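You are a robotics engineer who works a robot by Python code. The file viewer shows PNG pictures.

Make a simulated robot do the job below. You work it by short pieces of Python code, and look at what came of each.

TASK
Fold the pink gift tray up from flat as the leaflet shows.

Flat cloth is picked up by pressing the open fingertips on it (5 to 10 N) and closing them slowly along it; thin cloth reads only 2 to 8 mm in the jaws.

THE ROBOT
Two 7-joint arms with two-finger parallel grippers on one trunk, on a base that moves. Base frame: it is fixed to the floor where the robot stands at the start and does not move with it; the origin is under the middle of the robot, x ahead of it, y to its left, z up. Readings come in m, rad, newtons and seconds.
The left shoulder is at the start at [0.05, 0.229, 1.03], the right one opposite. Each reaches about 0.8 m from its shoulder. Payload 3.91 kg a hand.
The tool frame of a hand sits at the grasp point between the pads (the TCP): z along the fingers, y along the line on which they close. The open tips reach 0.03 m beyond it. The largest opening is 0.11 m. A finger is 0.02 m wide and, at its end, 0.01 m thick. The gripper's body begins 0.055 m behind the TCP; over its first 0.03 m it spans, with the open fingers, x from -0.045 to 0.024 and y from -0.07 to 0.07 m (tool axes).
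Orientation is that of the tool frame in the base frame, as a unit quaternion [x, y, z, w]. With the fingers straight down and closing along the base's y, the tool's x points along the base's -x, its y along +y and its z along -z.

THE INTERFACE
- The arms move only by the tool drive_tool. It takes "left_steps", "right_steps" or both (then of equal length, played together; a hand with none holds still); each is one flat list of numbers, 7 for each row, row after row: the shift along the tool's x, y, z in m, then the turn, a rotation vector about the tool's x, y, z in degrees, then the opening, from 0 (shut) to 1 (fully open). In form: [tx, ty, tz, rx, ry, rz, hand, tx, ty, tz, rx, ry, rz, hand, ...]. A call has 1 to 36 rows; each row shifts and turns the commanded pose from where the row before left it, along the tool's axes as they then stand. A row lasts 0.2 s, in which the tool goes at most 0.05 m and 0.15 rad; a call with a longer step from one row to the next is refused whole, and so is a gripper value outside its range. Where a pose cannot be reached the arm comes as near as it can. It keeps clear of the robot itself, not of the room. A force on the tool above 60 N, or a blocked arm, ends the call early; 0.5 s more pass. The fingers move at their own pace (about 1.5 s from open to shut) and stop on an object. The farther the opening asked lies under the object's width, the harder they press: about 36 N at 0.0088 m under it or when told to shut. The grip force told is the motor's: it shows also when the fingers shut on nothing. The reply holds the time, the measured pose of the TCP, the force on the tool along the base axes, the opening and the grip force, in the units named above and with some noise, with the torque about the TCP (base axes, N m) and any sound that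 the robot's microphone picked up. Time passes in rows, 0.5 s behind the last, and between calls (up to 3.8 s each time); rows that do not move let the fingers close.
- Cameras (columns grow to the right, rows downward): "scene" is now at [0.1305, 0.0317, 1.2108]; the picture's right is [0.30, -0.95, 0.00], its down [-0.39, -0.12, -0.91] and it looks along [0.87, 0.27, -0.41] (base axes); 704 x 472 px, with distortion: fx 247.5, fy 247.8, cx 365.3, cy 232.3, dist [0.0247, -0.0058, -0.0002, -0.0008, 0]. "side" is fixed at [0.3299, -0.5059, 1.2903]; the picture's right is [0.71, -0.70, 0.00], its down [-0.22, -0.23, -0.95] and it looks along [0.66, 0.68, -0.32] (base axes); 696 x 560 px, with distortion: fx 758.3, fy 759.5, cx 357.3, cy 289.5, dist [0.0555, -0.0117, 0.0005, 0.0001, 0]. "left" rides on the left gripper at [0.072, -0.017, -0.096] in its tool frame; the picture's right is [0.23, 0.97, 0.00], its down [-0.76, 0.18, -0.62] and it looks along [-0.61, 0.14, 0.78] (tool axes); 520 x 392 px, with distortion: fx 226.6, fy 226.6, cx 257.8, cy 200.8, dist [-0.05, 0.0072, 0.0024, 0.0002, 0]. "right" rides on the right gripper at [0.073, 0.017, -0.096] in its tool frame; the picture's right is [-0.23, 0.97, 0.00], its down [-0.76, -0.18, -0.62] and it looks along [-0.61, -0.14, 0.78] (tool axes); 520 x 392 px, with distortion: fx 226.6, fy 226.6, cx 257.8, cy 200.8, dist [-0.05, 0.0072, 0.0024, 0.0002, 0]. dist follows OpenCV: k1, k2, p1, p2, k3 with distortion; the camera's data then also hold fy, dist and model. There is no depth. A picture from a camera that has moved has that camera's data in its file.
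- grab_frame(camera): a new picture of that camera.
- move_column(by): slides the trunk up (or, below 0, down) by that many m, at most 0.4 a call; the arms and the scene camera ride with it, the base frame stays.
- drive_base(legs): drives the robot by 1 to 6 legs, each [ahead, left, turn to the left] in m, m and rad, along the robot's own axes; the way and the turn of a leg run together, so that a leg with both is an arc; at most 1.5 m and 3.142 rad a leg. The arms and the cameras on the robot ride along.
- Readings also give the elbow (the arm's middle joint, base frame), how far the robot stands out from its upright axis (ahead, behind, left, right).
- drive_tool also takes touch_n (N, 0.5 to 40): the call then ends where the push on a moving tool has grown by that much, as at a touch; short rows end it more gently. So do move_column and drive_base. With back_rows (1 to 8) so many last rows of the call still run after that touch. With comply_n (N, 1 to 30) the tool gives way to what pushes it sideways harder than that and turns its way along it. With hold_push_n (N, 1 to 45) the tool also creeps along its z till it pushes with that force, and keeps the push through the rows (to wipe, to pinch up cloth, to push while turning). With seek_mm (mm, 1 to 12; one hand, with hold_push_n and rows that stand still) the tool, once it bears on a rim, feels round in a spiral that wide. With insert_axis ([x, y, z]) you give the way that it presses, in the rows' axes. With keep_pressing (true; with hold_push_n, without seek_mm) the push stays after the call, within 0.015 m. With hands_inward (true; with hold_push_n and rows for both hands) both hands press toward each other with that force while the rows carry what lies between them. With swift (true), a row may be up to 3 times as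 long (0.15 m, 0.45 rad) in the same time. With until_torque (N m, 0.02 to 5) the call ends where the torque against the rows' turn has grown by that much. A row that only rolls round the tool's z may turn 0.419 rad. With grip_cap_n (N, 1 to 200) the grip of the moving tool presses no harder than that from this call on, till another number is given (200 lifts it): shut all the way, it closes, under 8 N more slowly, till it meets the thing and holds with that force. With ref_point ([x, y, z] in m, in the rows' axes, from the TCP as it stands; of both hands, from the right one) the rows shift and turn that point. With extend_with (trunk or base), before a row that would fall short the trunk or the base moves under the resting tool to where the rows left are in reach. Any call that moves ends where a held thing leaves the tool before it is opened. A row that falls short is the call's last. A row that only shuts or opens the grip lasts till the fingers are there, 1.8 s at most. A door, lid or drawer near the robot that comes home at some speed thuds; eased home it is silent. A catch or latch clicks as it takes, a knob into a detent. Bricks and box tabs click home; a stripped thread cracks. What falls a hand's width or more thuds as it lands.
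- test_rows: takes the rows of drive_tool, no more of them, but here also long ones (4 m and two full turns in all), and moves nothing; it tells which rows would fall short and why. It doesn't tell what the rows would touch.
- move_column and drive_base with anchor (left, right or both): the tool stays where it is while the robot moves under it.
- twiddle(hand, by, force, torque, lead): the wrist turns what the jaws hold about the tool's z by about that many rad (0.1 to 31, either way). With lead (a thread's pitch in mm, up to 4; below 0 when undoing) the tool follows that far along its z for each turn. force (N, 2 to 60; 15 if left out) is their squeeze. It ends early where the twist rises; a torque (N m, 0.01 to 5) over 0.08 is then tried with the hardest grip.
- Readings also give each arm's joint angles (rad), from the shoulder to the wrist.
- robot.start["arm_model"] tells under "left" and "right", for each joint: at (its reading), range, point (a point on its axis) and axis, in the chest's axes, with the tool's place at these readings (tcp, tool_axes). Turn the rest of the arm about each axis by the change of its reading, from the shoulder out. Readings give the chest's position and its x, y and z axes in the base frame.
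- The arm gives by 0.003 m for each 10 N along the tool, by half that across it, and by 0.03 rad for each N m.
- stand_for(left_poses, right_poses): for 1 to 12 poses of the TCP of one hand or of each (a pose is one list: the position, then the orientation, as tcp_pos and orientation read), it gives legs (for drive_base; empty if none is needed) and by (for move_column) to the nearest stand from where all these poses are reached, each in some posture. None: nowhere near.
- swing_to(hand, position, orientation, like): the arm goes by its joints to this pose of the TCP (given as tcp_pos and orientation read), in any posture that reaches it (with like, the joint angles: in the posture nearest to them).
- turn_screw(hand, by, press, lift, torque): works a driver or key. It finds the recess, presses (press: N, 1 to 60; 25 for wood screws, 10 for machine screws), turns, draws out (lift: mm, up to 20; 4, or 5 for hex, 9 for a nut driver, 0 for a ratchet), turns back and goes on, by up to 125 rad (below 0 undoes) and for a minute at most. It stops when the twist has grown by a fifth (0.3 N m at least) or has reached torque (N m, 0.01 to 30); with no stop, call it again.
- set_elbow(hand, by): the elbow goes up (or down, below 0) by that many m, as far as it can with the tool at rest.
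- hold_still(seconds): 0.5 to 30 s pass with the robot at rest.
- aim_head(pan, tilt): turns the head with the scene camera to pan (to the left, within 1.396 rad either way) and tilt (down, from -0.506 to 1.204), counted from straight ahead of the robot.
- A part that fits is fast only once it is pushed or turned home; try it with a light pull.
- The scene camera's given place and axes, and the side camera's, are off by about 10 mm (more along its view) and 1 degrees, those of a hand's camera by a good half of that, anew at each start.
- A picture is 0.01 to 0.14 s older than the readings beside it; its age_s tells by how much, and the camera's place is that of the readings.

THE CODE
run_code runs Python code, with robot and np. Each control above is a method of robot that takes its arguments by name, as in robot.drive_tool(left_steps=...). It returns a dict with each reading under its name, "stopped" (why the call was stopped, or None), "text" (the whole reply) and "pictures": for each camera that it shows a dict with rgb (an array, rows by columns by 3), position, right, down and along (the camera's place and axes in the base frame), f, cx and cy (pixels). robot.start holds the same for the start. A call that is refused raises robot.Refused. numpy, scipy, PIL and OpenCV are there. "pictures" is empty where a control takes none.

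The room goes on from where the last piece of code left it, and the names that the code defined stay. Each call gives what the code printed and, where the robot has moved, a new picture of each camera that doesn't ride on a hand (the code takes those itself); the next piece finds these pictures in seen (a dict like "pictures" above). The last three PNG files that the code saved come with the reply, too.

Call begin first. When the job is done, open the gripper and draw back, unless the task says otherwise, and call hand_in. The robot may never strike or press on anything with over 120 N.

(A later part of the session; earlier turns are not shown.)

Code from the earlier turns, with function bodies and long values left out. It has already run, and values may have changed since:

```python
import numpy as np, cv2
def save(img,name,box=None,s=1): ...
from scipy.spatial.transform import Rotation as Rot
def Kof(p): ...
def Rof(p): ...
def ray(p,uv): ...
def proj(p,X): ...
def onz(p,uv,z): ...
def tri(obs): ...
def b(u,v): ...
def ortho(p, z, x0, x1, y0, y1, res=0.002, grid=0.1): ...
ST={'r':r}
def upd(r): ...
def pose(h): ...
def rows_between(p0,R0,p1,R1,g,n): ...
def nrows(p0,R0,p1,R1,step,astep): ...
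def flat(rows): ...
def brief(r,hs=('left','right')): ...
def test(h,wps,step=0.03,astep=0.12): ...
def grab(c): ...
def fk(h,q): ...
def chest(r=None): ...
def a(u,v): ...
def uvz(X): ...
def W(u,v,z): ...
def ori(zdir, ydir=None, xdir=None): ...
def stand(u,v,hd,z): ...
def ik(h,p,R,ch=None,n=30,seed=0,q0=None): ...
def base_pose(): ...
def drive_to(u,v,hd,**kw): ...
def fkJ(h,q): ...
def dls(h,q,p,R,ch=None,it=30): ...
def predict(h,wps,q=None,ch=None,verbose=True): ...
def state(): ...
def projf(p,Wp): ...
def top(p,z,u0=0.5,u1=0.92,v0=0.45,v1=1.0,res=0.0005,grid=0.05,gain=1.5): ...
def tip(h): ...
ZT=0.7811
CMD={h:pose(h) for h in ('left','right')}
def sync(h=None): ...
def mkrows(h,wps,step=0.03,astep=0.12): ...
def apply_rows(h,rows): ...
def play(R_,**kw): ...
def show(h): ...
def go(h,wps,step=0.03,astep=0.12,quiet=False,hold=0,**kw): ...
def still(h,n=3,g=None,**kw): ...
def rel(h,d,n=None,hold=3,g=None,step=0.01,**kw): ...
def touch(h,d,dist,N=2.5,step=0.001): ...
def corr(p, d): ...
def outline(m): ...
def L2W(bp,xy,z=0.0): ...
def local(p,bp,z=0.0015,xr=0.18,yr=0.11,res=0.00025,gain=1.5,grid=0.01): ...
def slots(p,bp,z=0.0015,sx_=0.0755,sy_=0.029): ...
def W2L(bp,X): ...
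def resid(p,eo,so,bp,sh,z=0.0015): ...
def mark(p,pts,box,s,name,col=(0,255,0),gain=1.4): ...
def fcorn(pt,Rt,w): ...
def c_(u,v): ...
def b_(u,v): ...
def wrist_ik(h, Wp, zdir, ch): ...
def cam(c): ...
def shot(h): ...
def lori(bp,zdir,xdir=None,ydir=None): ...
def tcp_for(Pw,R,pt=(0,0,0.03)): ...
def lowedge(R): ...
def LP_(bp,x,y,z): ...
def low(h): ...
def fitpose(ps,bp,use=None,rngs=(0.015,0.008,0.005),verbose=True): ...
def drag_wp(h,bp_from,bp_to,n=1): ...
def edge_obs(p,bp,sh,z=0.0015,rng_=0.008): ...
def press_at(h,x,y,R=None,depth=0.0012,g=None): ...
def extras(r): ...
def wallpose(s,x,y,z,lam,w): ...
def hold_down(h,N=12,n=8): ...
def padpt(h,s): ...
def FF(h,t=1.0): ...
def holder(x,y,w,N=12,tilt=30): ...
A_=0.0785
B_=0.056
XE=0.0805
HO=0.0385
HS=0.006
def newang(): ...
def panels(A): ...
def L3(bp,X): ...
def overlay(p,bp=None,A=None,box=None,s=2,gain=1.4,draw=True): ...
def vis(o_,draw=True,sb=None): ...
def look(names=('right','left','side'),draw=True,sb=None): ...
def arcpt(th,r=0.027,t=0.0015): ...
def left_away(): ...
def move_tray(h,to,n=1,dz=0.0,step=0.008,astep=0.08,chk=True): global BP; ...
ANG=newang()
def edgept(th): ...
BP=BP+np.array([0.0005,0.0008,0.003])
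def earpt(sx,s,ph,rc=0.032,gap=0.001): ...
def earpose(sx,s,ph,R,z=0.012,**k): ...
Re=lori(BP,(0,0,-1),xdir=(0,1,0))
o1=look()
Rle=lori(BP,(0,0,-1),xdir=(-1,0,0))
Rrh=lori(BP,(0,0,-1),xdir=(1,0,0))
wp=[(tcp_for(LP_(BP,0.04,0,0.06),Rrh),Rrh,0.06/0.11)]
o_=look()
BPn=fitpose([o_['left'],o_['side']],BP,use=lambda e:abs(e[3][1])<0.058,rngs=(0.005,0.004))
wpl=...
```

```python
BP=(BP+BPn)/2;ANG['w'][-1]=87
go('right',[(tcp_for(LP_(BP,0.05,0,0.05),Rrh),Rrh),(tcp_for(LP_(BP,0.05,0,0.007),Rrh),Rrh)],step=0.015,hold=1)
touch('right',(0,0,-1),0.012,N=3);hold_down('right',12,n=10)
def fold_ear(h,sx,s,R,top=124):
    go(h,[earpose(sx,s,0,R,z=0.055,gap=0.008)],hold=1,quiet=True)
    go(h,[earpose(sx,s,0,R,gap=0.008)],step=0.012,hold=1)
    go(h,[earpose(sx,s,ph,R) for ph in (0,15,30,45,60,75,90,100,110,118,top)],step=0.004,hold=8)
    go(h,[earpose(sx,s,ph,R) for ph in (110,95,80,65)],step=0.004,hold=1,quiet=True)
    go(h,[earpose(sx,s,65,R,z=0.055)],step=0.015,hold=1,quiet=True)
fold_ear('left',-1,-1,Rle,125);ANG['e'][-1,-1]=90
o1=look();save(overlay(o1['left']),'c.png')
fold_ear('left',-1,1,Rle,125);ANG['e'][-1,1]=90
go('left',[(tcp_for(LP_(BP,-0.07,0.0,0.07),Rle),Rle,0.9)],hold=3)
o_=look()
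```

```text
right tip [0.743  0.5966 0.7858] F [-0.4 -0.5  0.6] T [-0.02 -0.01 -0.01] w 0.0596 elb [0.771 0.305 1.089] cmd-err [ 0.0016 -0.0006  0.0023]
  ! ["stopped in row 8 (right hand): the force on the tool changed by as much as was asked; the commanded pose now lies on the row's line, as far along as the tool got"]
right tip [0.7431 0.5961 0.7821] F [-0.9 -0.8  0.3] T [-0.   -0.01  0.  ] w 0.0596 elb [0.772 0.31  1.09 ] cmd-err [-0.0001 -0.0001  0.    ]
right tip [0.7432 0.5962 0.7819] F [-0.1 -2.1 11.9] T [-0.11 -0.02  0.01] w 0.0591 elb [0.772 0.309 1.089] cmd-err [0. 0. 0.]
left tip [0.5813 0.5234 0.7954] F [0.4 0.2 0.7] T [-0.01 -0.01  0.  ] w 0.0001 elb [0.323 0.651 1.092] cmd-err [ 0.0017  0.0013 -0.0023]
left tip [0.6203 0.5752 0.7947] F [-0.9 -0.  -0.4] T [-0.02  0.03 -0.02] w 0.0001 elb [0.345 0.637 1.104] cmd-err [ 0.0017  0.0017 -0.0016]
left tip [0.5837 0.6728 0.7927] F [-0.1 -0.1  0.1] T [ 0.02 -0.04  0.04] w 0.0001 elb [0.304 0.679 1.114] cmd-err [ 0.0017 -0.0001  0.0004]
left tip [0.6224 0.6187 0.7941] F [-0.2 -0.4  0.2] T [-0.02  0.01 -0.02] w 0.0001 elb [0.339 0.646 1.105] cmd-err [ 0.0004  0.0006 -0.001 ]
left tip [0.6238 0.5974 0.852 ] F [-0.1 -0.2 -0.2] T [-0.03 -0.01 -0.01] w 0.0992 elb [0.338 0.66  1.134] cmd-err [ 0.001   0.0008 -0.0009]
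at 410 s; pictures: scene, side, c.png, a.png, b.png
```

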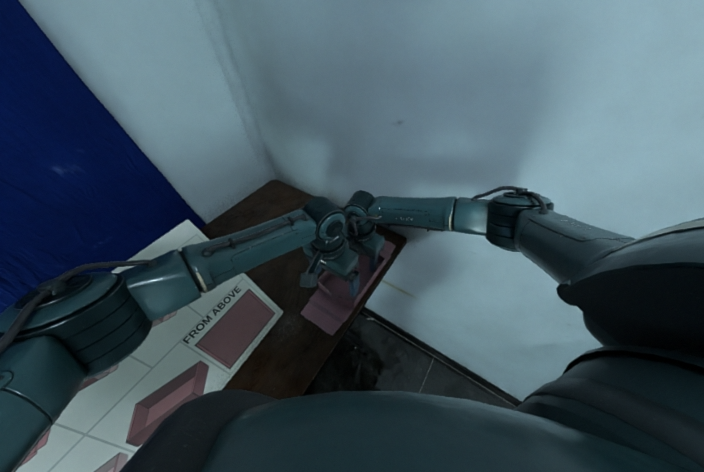

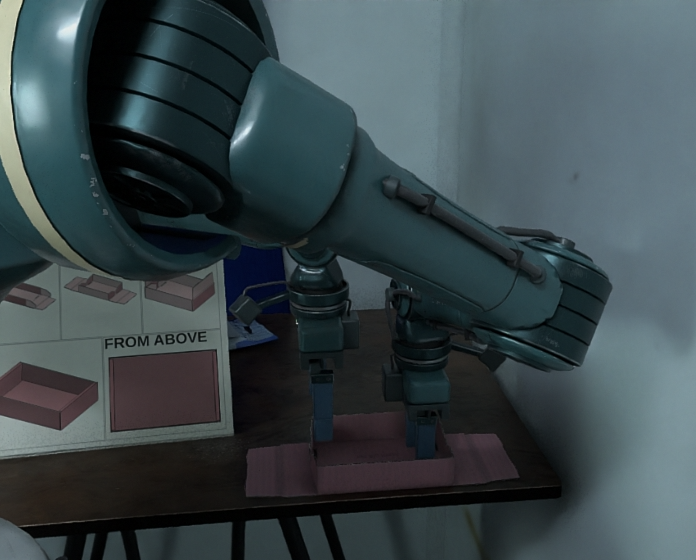

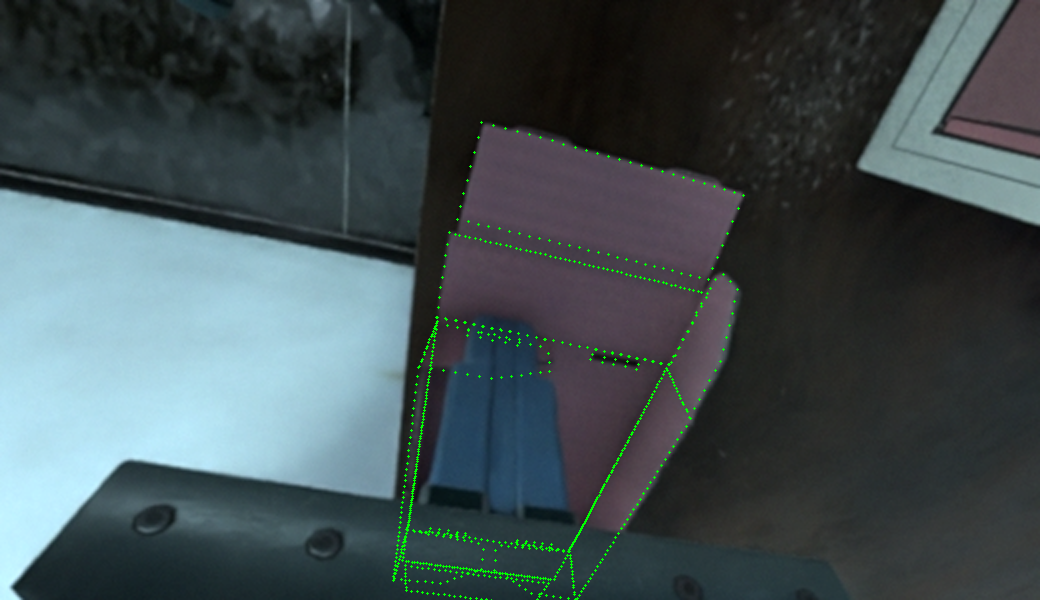

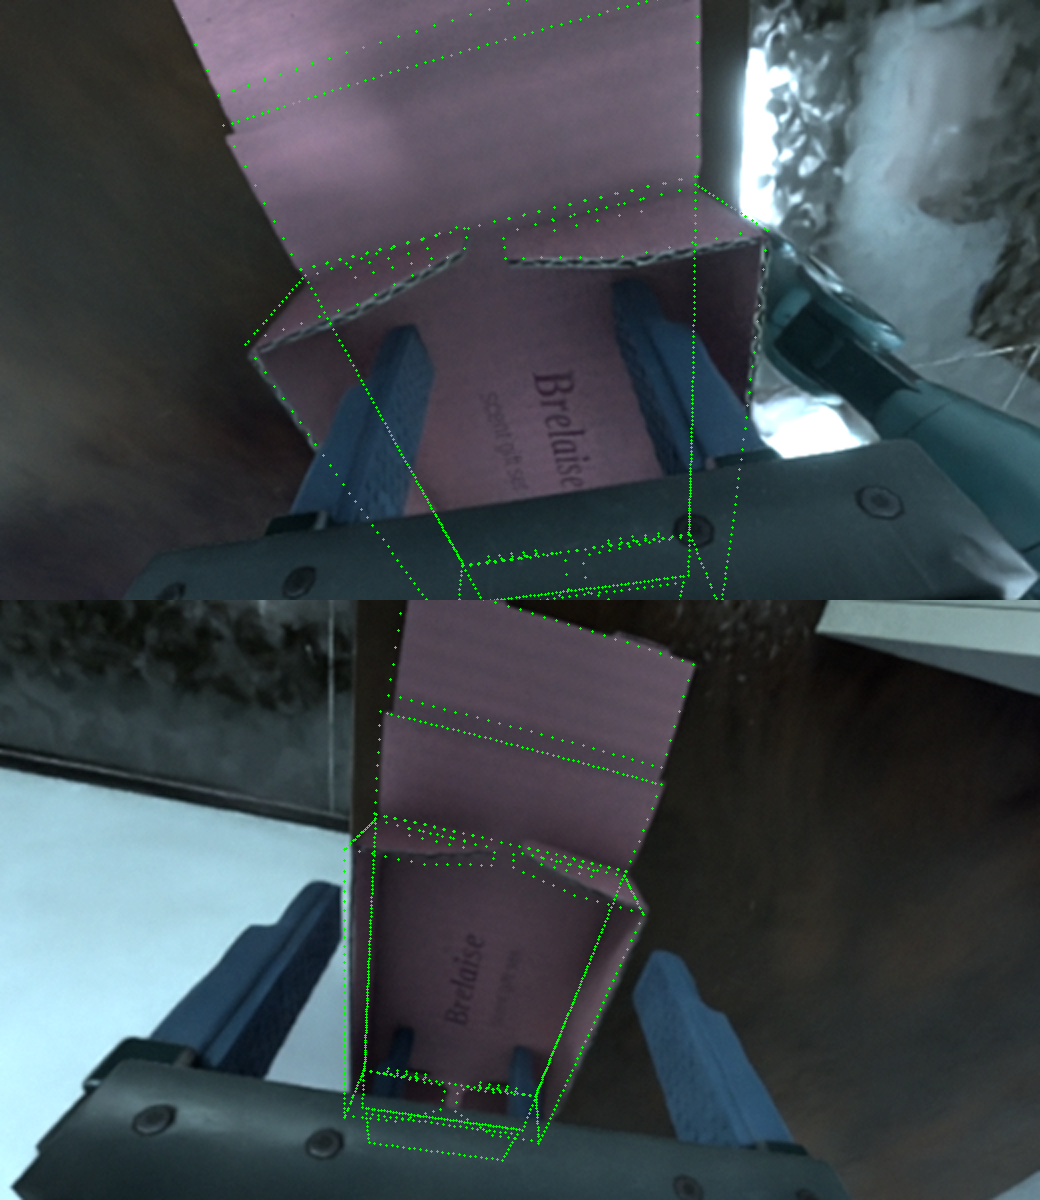

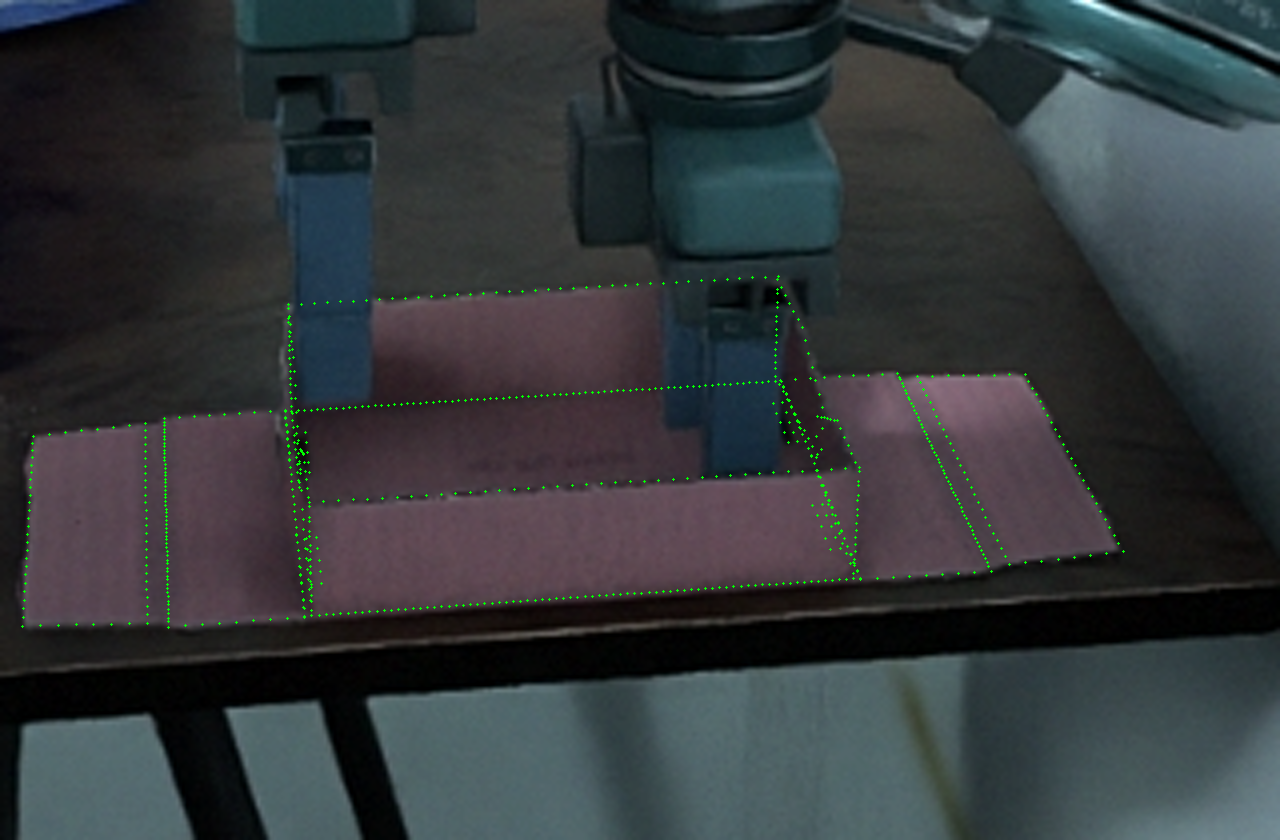

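```python
ANG['e'][-1,1]=85;ANG['e'][-1,-1]=87
def left_park():
    go('left',[(CMD['left'][0]+W(-0.02,0,0.04),None),(W(0.47,0.585,1.02),ori((0.3,0,-1),xdir=(-1,0,0)),0.45)],hold=0)
left_park()
sync('right');rel('right',(0,0,0.012),hold=1,quiet=True);sync('right');rel('right',(0,0,0.05),hold=0,step=0.02,quiet=True)
def grip_wall(s,xs,x=0.0,zapp=0.06):
    R=lori(BP,(0,0,-1),xdir=(xs,0,0));y=s*0.0572
    wp=[(tcp_for(LP_(BP,x,y,zapp),R),R,0.25)]
    q,mu,me=predict('right',wp);assert mu<0.83 and me<0.002
    go('right',wp,hold=2,quiet=True)
    go('right',[(tcp_for(LP_(BP,x,y,0.013),R),R,0.25)],step=0.012,hold=1)
    still('right',5,g=0.0);show('right');print('grip',ST['r']['right_grasp_force'])
def release(up=0.06):
    still('right',4,g=0.25);rel('right',(0,0,up),hold=0,step=0.02)
grip_wall(-1,1)
move_tray('right',(0.70,0.61,np.radians(10)),dz=0.0007,n=1)
move_tray('right',(0.69,0.625,np.radians(89.5)),n=8)
move_tray('right',(0.68,0.621,np.radians(89.5)),dz=-0.0005)
release()
o_=look()
```

```text
left tip [0.4763 0.5803 0.994 ] F [ 0.4 -0.3 -0.4] T [0.   0.   0.01] w 0.0489 elb [0.17  0.753 1.181] cmd-err [ 0.0022  0.0049 -0.0028]
right q [ 0.91  0.76 -1.33  1.77 -2.07  1.45  2.  ] elbow [0.798 0.261 1.108] wrist [0.694 0.54  1.061] max u 0.798 err 0.0000
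right tip [0.6949 0.537  0.7951] F [ 0.3  0.1 -0.1] T [-0.   -0.01 -0.02] w 0.0277 elb [0.788 0.263 1.087] cmd-err [-0.0008  0.0025 -0.001 ]
right tip [0.6949 0.5371 0.795 ] F [ 0.2 -0.1  0. ] T [0.01 0.01 0.01] w 0.0011 elb [0.788 0.263 1.087] cmd-err [-0.0008  0.0025 -0.0009]
grip 36.4
right q [ 0.89  0.69 -1.37  1.58 -2.1   1.33  1.73] elbow [0.787 0.274 1.095] wrist [0.71  0.554 1.015] max u 0.788 err 0.0000
right tip [0.7089 0.5517 0.7951] F [ 0.5  0.4 -0.6] T [-0.01  0.    0.01] w 0.0011 elb [0.784 0.272 1.093] cmd-err [ 0.0011  0.002  -0.0003]
right q [ 1.07  0.51 -1.5   1.19 -1.92  1.25  0.16] elbow [0.772 0.342 1.116] wrist [0.747 0.624 1.015] max u 0.789 err 0.0002
right tip [0.7476 0.6232 0.7957] F [ 0.  -0.4  0.1] T [ 0.06 -0.01  0.01] w 0.0011 elb [0.773 0.338 1.114] cmd-err [-0.0004  0.0014 -0.0009]
right q [ 1.05  0.52 -1.49  1.23 -1.95  1.26  0.2 ] elbow [0.772 0.339 1.113] wrist [0.737 0.62  1.014] max u 0.772 err 0.0001
right tip [0.7358 0.6192 0.7948] F [ 1.1 -1.7  0.9] T [ 0.12  0.02 -0.02] w 0.0011 elb [0.776 0.339 1.114] cmd-err [ 0.0015  0.0013 -0.0005]
right tip [0.7364 0.6191 0.8549] F [-0.  -0.1  0. ] T [-0.03 -0.01 -0.01] w 0.0279 elb [0.788 0.334 1.144] cmd-err [ 0.001   0.0014 -0.0006]
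at 429 s; pictures: scene, side, a.png, b.png
```

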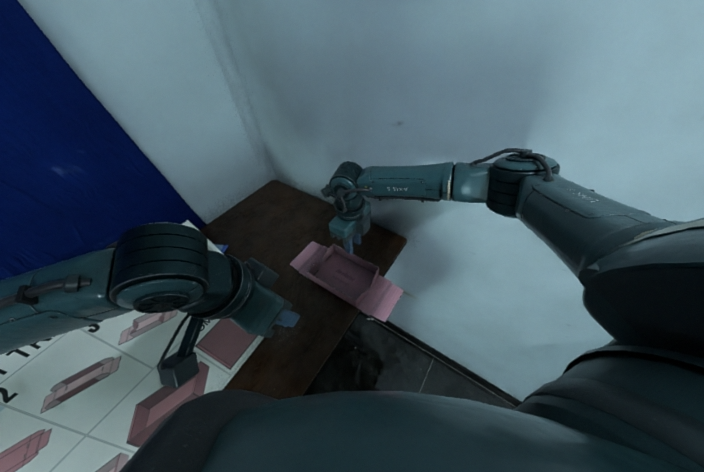

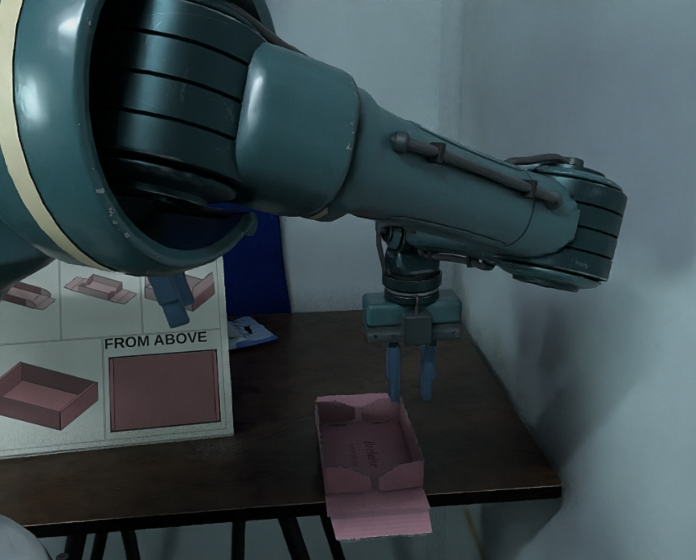

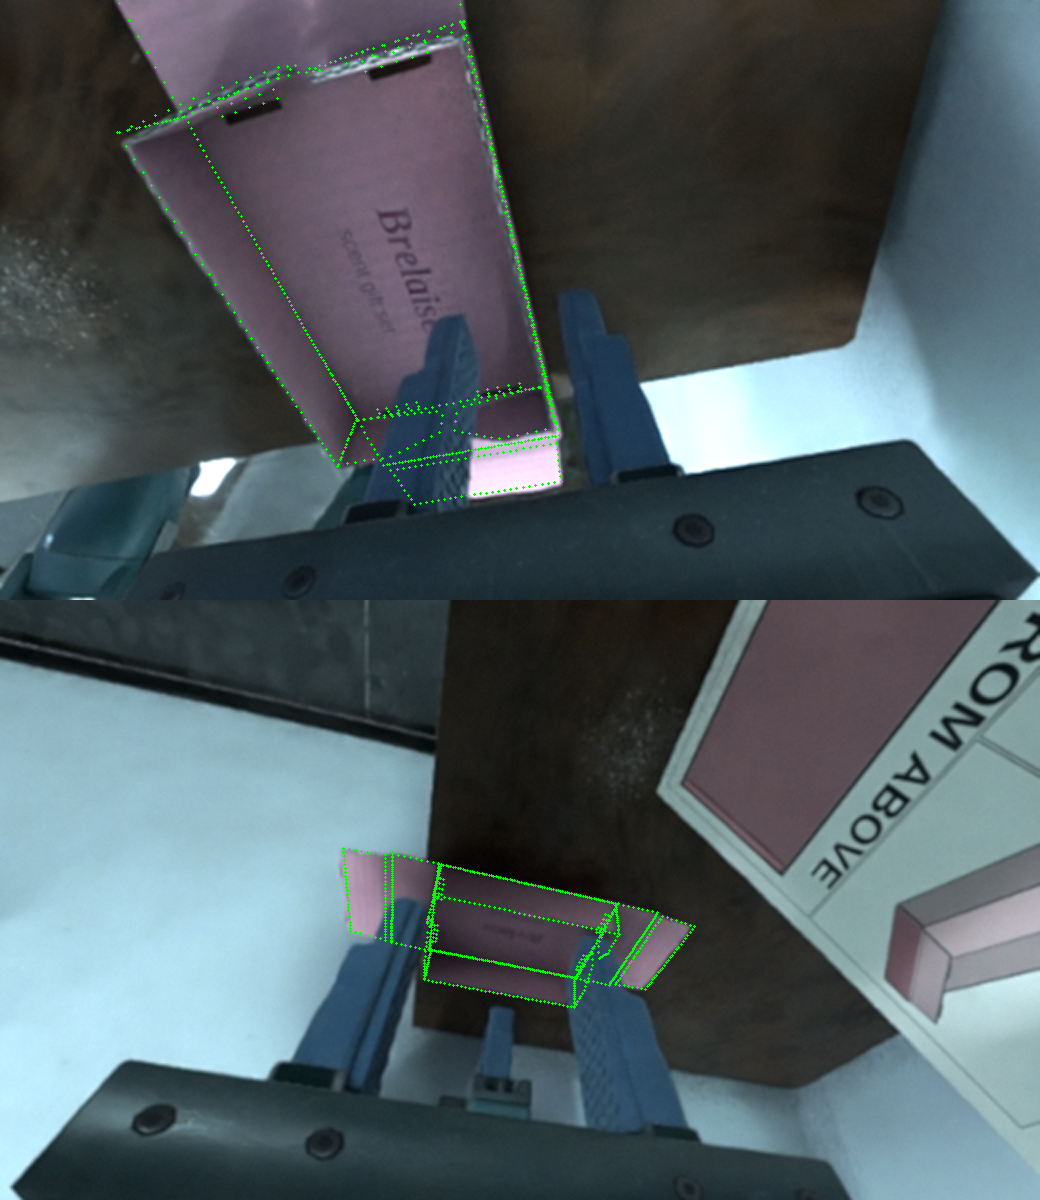

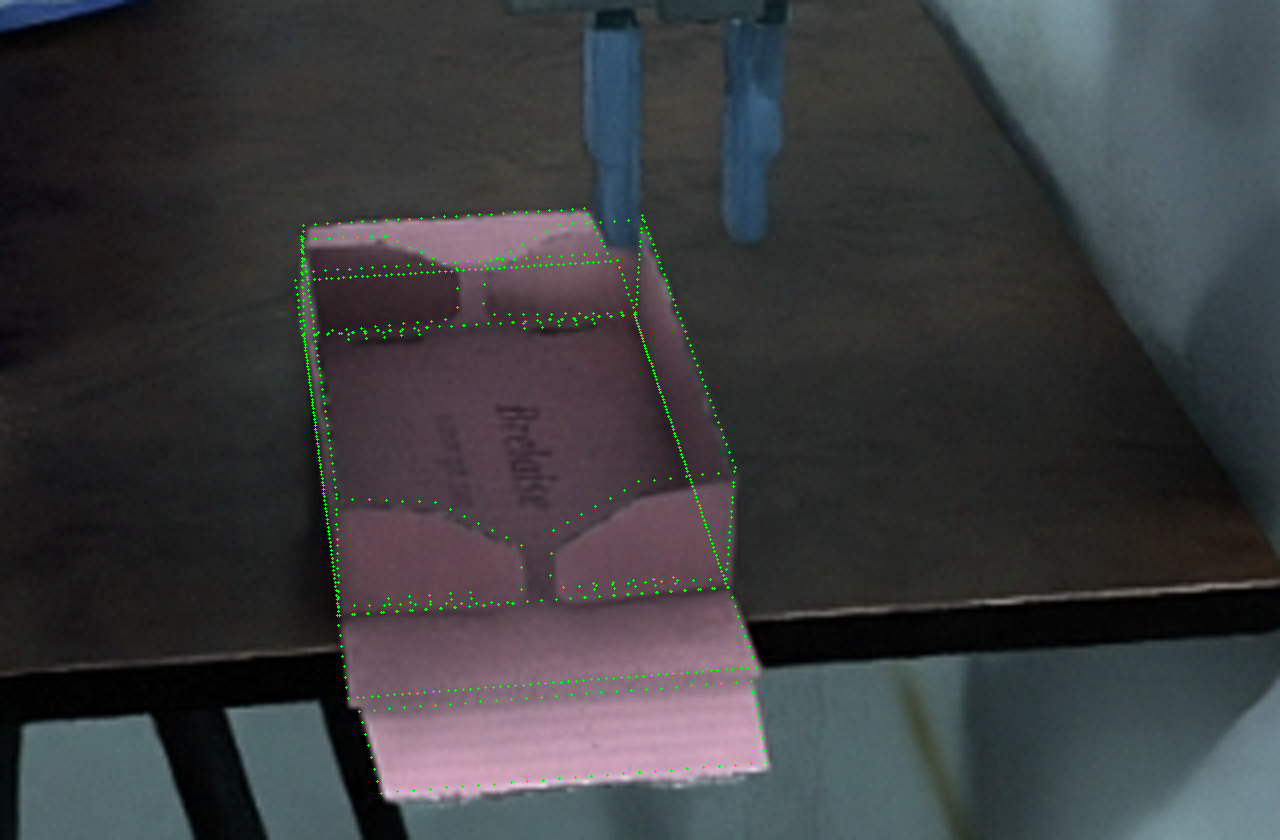

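```python
BP=np.array([0.680,0.619,BP[2]])
def endpose(sx,y,s_in,z,lam,w,xs,finger='outer'):
    l=np.radians(lam);R=lori(BP,(-sx*np.sin(l),0,-np.cos(l)),xdir=(0,xs,0))
    dout=Rot.from_euler('z',BP[2]).apply([sx*np.cos(l),0,-np.sin(l)]);dout=W(*dout)
    Pp=LP_(BP,sx*(XE-s_in),y,z)
    c=Pp-dout*w/2 if finger=='outer' else Pp+dout*w/2
    return (tcp_for(c,R),R,w/0.11)
def endpt(h,sx,finger='outer'):
    p,R=pose(h);w=ST['r'][h+'_grip_width']
    c=[W2L(BP,p+R.apply([0,k*w/2,0.03])) for k in(1,-1)];c.sort(key=lambda a_:-sx*a_[0])
    q=c[0] if finger=='outer' else c[1];return np.array([XE-sx*q[0],q[2],q[1]])
def holder_uv(u,v,w,N=12,tilt=30):
    R=ori((np.tan(np.radians(tilt)),0,-1),xdir=(-1,0,0))
    wp=[(tcp_for(W(u-0.02,v,ZT+0.09),R,lowedge(R)),R,w/0.11),(tcp_for(W(u,v,ZT+0.045),R,lowedge(R)),R,w/0.11)]
    predict('left',wp);go('left',wp,hold=2,quiet=True)
    go('left',[(tcp_for(W(u,v,ZT+0.006),R,lowedge(R)),R,w/0.11)],hold=1,quiet=True,step=0.015)
    touch('left',(0,0,-1),0.010,N=3);hold_down('left',N,n=10)
def to_front(sx,xs,y):
    wp=[endpose(sx,y,-0.05,0.075,10,0.05,xs),endpose(sx,y,-0.092,0.03,28,0.05,xs)]
    wp2=[endpose(sx,y,-0.090,-0.008,28,0.05,xs),endpose(sx,y,-0.082,-0.022,28,0.05,xs),endpose(sx,y,-0.075,-0.023,28,0.05,xs)]
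    q,mu,me=predict('right',wp+wp2);test('right',wp+wp2);assert mu<0.83
    go('right',wp,hold=1);return wp2
wp2=to_front(-1,-1,-0.015)
holder_uv(0.664,0.642,0.05)
go('right',wp2,step=0.006,hold=2);print(endpt('right',-1))
o_=look(sb=(250,330,530,560))
```

```text
right q [ 0.53  1.07 -1.37  1.95 -2.67  0.69  2.24] elbow [0.794 0.139 1.109] wrist [0.693 0.382 0.964] max u 0.811 err 0.0001
every row is in reach
right tip [0.6933 0.4682 0.823 ] F [ 0.3 -0.4  0.7] T [ 0.01 -0.    0.  ] w 0.0499 elb [0.803 0.113 1.142] cmd-err [ 0.0003  0.0002 -0.0002]
left q [ 1.05  0.1  -1.59  1.27  0.95 -0.85  0.29] elbow [0.274 0.688 1.094] wrist [0.563 0.642 1.022] max u 0.563 err 0.0000
  ! ["stopped in row 10 (left hand): the force on the tool changed by as much as was asked; the commanded pose now lies on the row's line, as far along as the tool got"]
left tip [0.6686 0.6377 0.7877] F [-0.1 -0.5  0.4] T [ 0.01 -0.    0.02] w 0.0501 elb [0.278 0.669 1.076] cmd-err [-0.0001 -0.0001 -0.0001]
left tip [0.6688 0.6377 0.7872] F [-4.5  0.7 12.2] T [-0.17  0.06 -0.02] w 0.0499 elb [0.278 0.67  1.077] cmd-err [0. 0. 0.]
right tip [0.6936 0.4841 0.7715] F [-0.5  0.8  0. ] T [-0.01  0.02  0.01] w 0.0499 elb [0.79  0.139 1.108] cmd-err [ 0.0001  0.0012 -0.0018]
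[-0.0763 -0.0212 -0.0149]
at 446 s; pictures: scene, side, a.png, b.png
```

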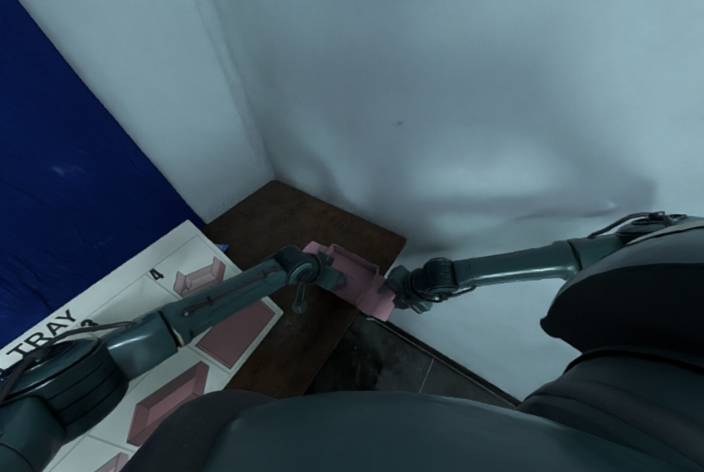

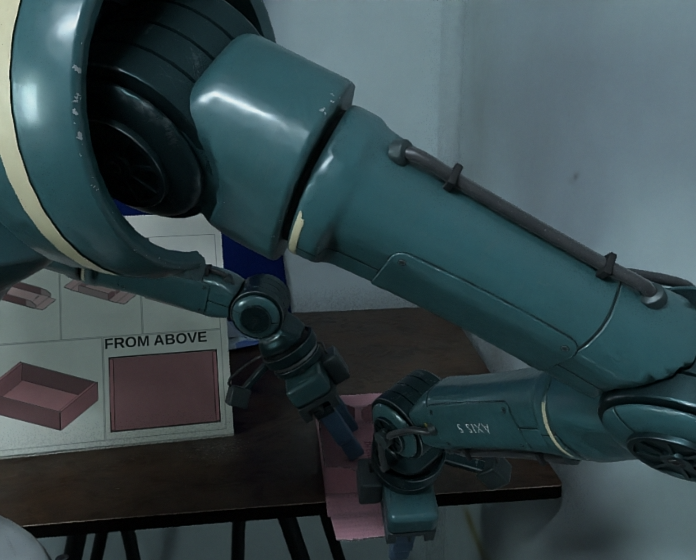

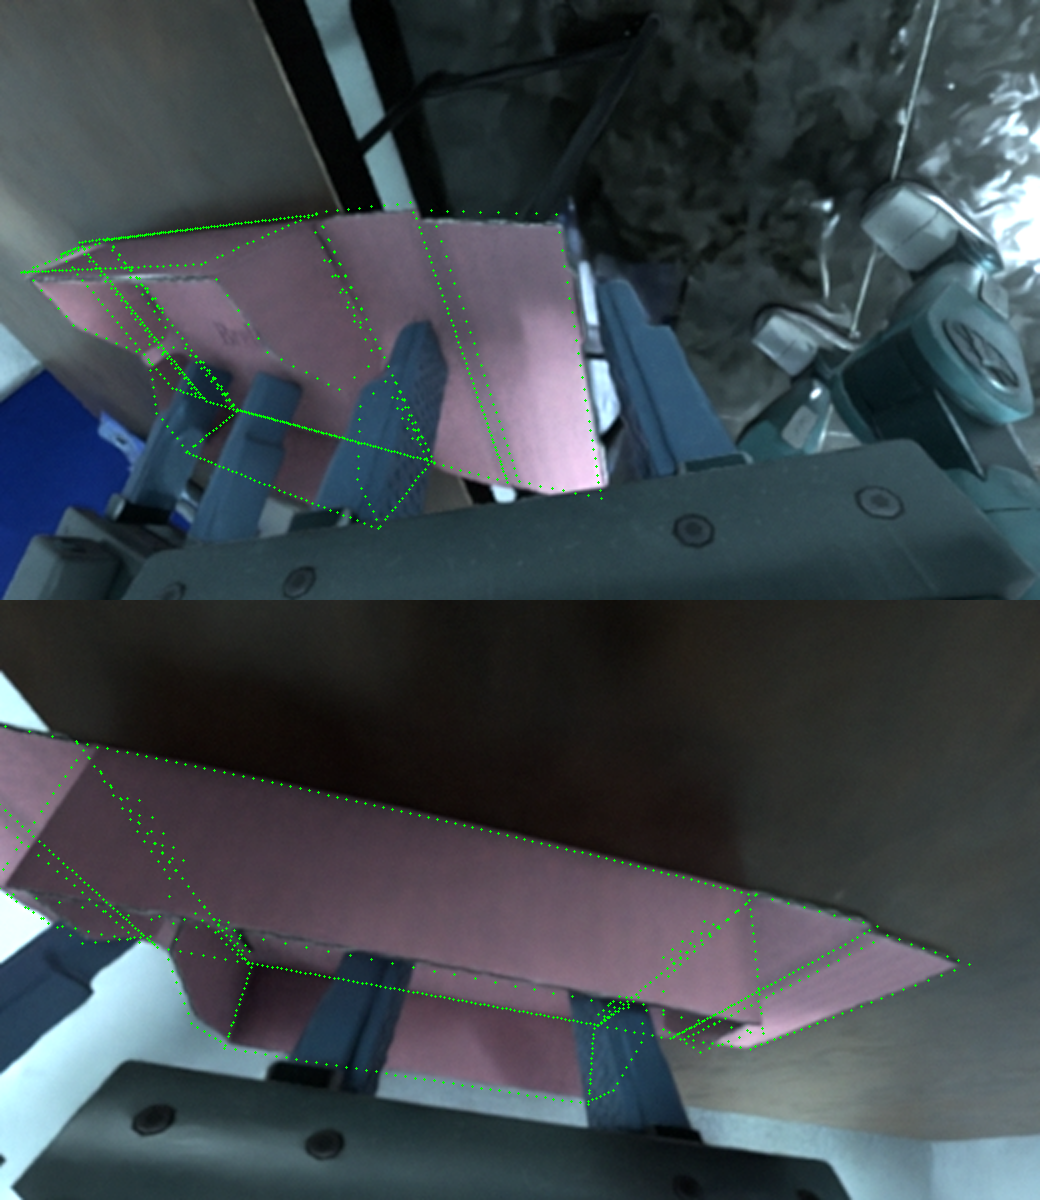

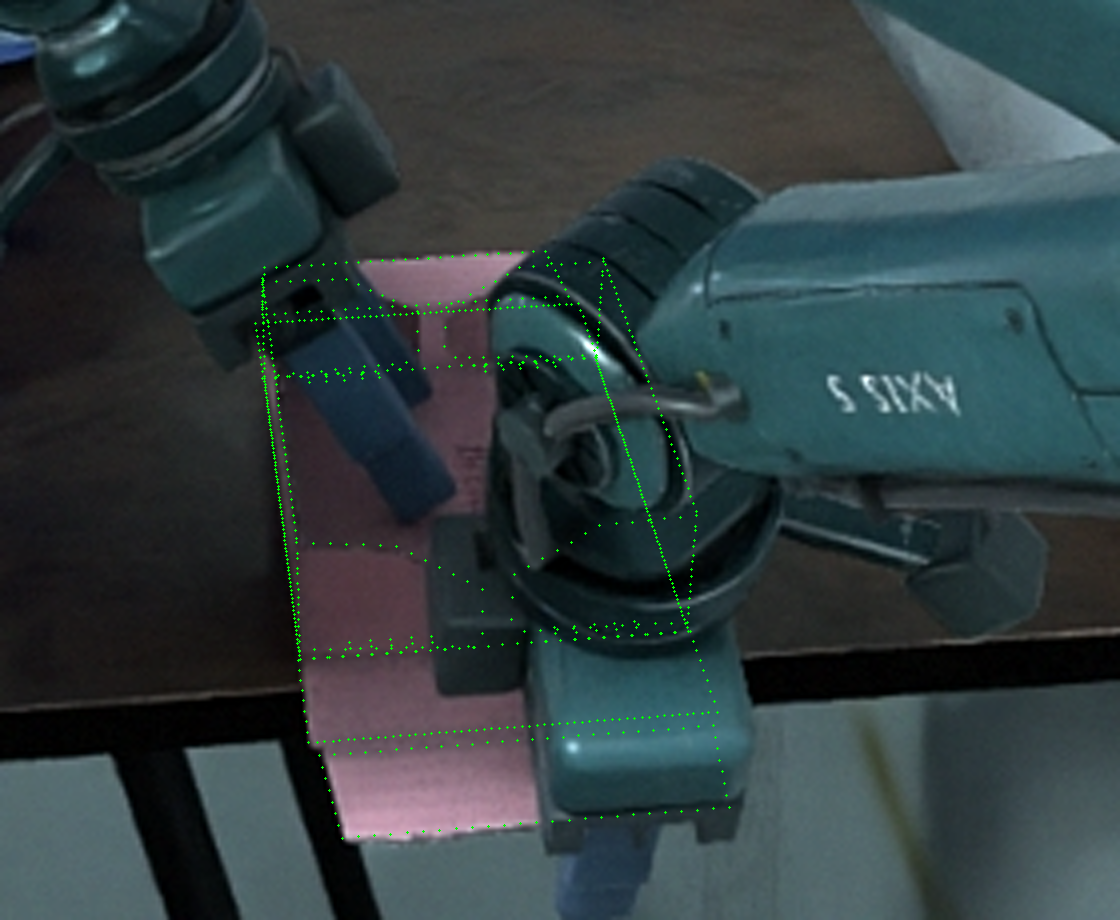

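```python
def chain(th,t,i,r):
    a1,a2,a3=np.radians([th,th+t,th+t+i])
    return -(HO*np.cos(a1)+HS*np.cos(a2)+r*np.cos(a3)),HO*np.sin(a1)+HS*np.sin(a2)+r*np.sin(a3)+0.0015
def lift_pt(th):
    t=min(th,32)*0.45;s_,z_=chain(th,t,t,0.036);return s_+0.015*np.sin(np.radians(28)),z_-0.0015-0.015*np.cos(np.radians(28))
print([np.round(lift_pt(t),4) for t in (0,10,20,30,35)])
go('right',[endpose(-1,-0.015,*lift_pt(th),28,0.05,-1) for th in (0,5,10,15,20,25,30,35)],step=0.003,hold=6);print(endpt('right',-1))
ANG['o'][-1]=35;ANG['t'][-1]=14;ANG['i'][-1]=14
o_=look(sb=(250,330,530,560))
```

```text
[array([-0.0735, -0.0132]), array([-0.0707,  0.0067]), array([-0.0628,  0.025 ]), array([-0.0503,  0.0403]), array([-0.0443,  0.0457])]
right tip [0.694  0.5169 0.8385] F [ 0.4 -0.8  0.5] T [-0.01  0.   -0.01] w 0.05 elb [0.804 0.147 1.129] cmd-err [ 0.     -0.0008 -0.0001]
[-0.0436  0.0458 -0.015 ]
at 454 s; pictures: scene, side, a.png, b.png
```

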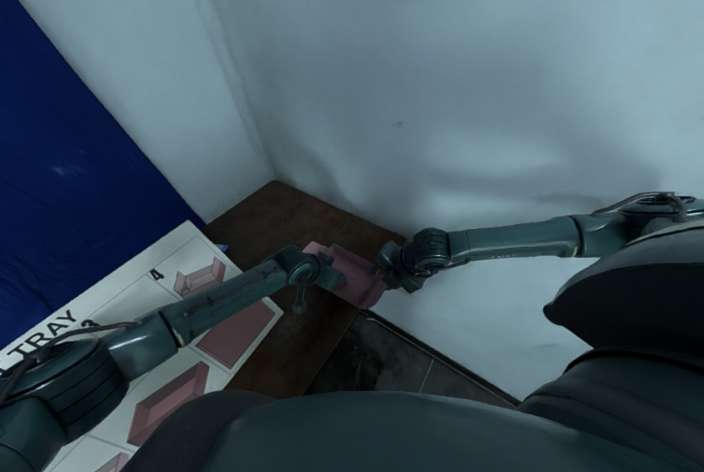

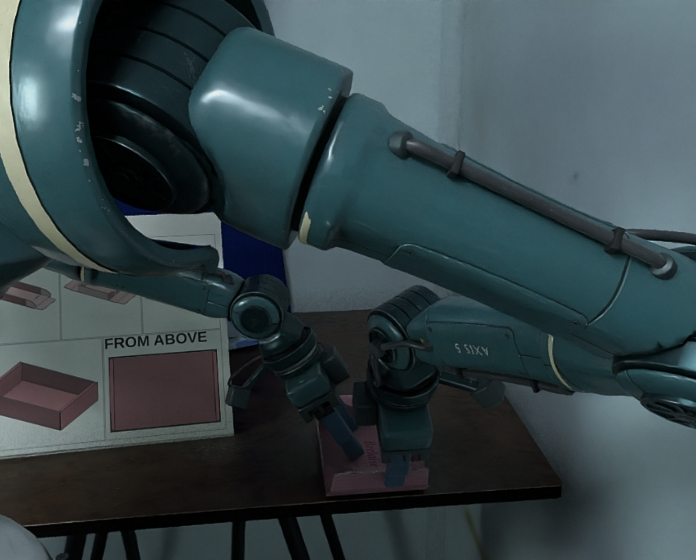

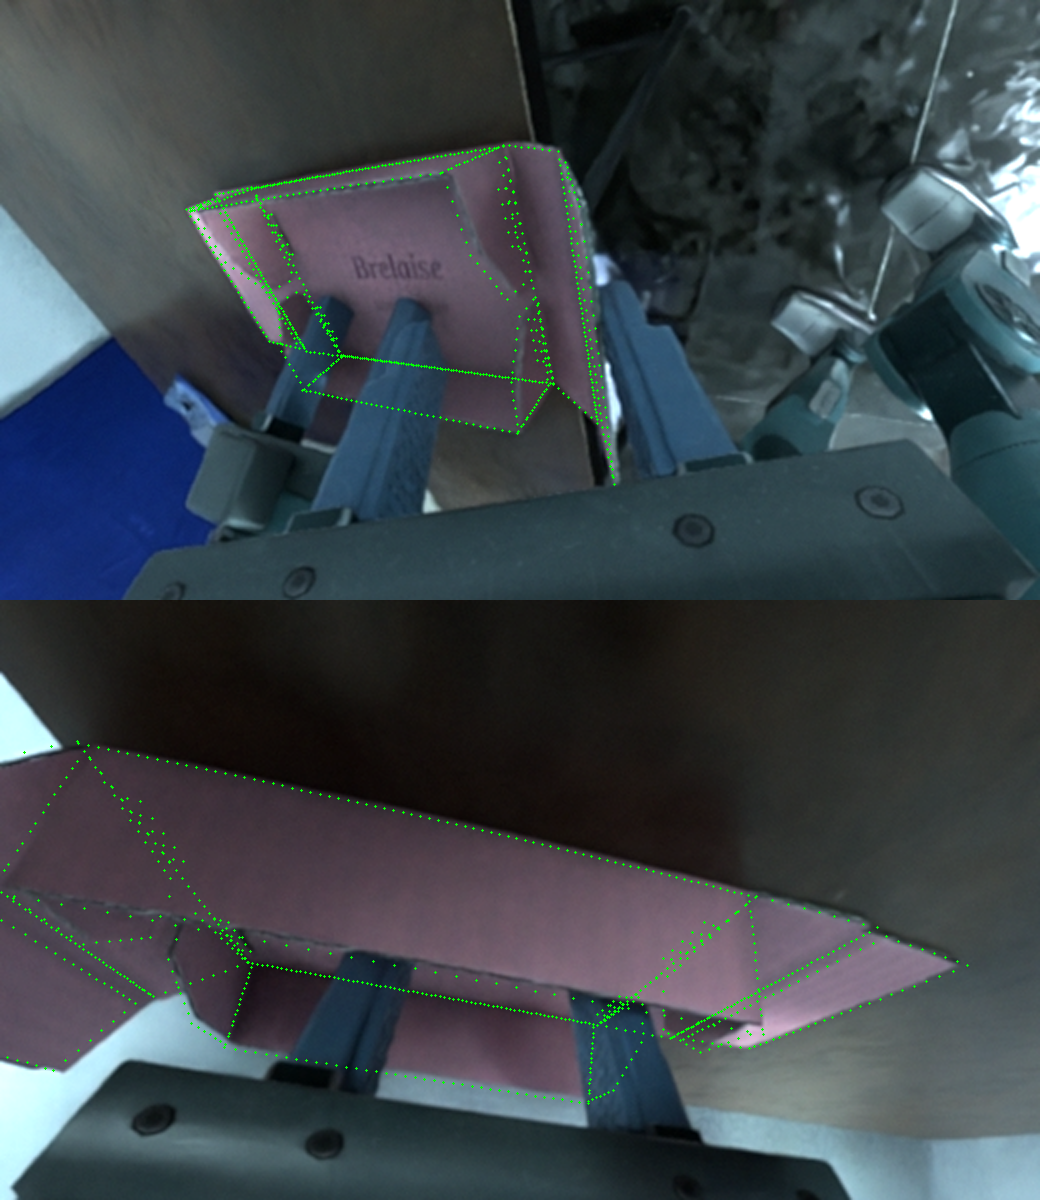

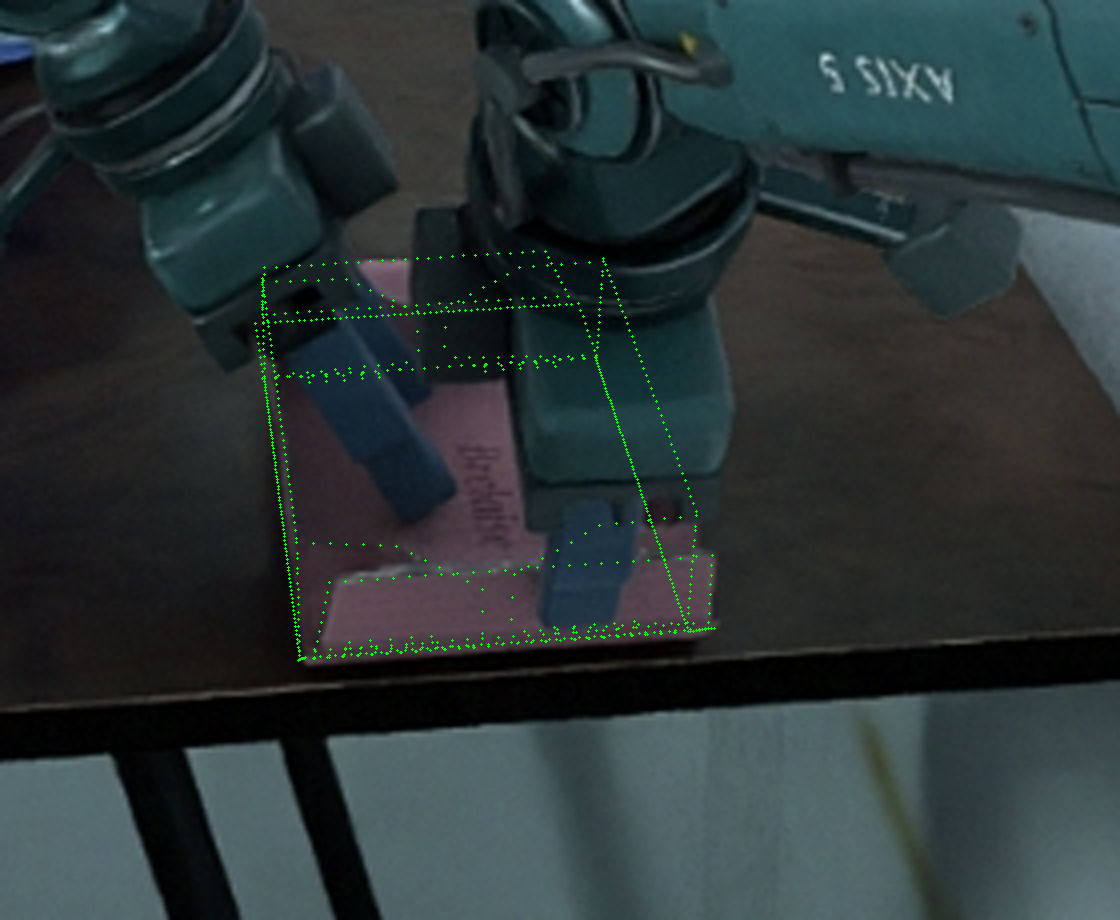

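```python
def push_pt(th,t=13,r=0.02):
    s_,z_=chain(th,t,t,r);a3=np.radians(th+2*t);return s_-0.0015*np.sin(a3),z_-0.0015*np.cos(a3)
print([np.round(push_pt(t),4) for t in (40,60,90)])
go('right',[endpose(-1,-0.015,*push_pt(th),28-(th-40)*0.26,0.05,-1) for th in (42,50,58,66,74,82,90)]+[endpose(-1,-0.015,*push_pt(90,17),15,0.05,-1)],step=0.003,hold=8);print(endpt('right',-1))
ANG['o'][-1]=90;ANG['t'][-1]=17;ANG['i'][-1]=17
o_=look(sb=(250,330,530,560))
```

```text
[array([-0.0426,  0.0487]), array([-0.0239,  0.0604]), array([0.0088, 0.0645])]
right tip [0.6953 0.5732 0.8495] F [ 0.1 -1.2 -1.3] T [-0.03  0.02  0.  ] w 0.05 elb [0.805 0.24  1.116] cmd-err [-0.0007  0.0009  0.0012]
[ 0.0107  0.062  -0.0158]
at 462 s; pictures: scene, side, a.png, b.png
```

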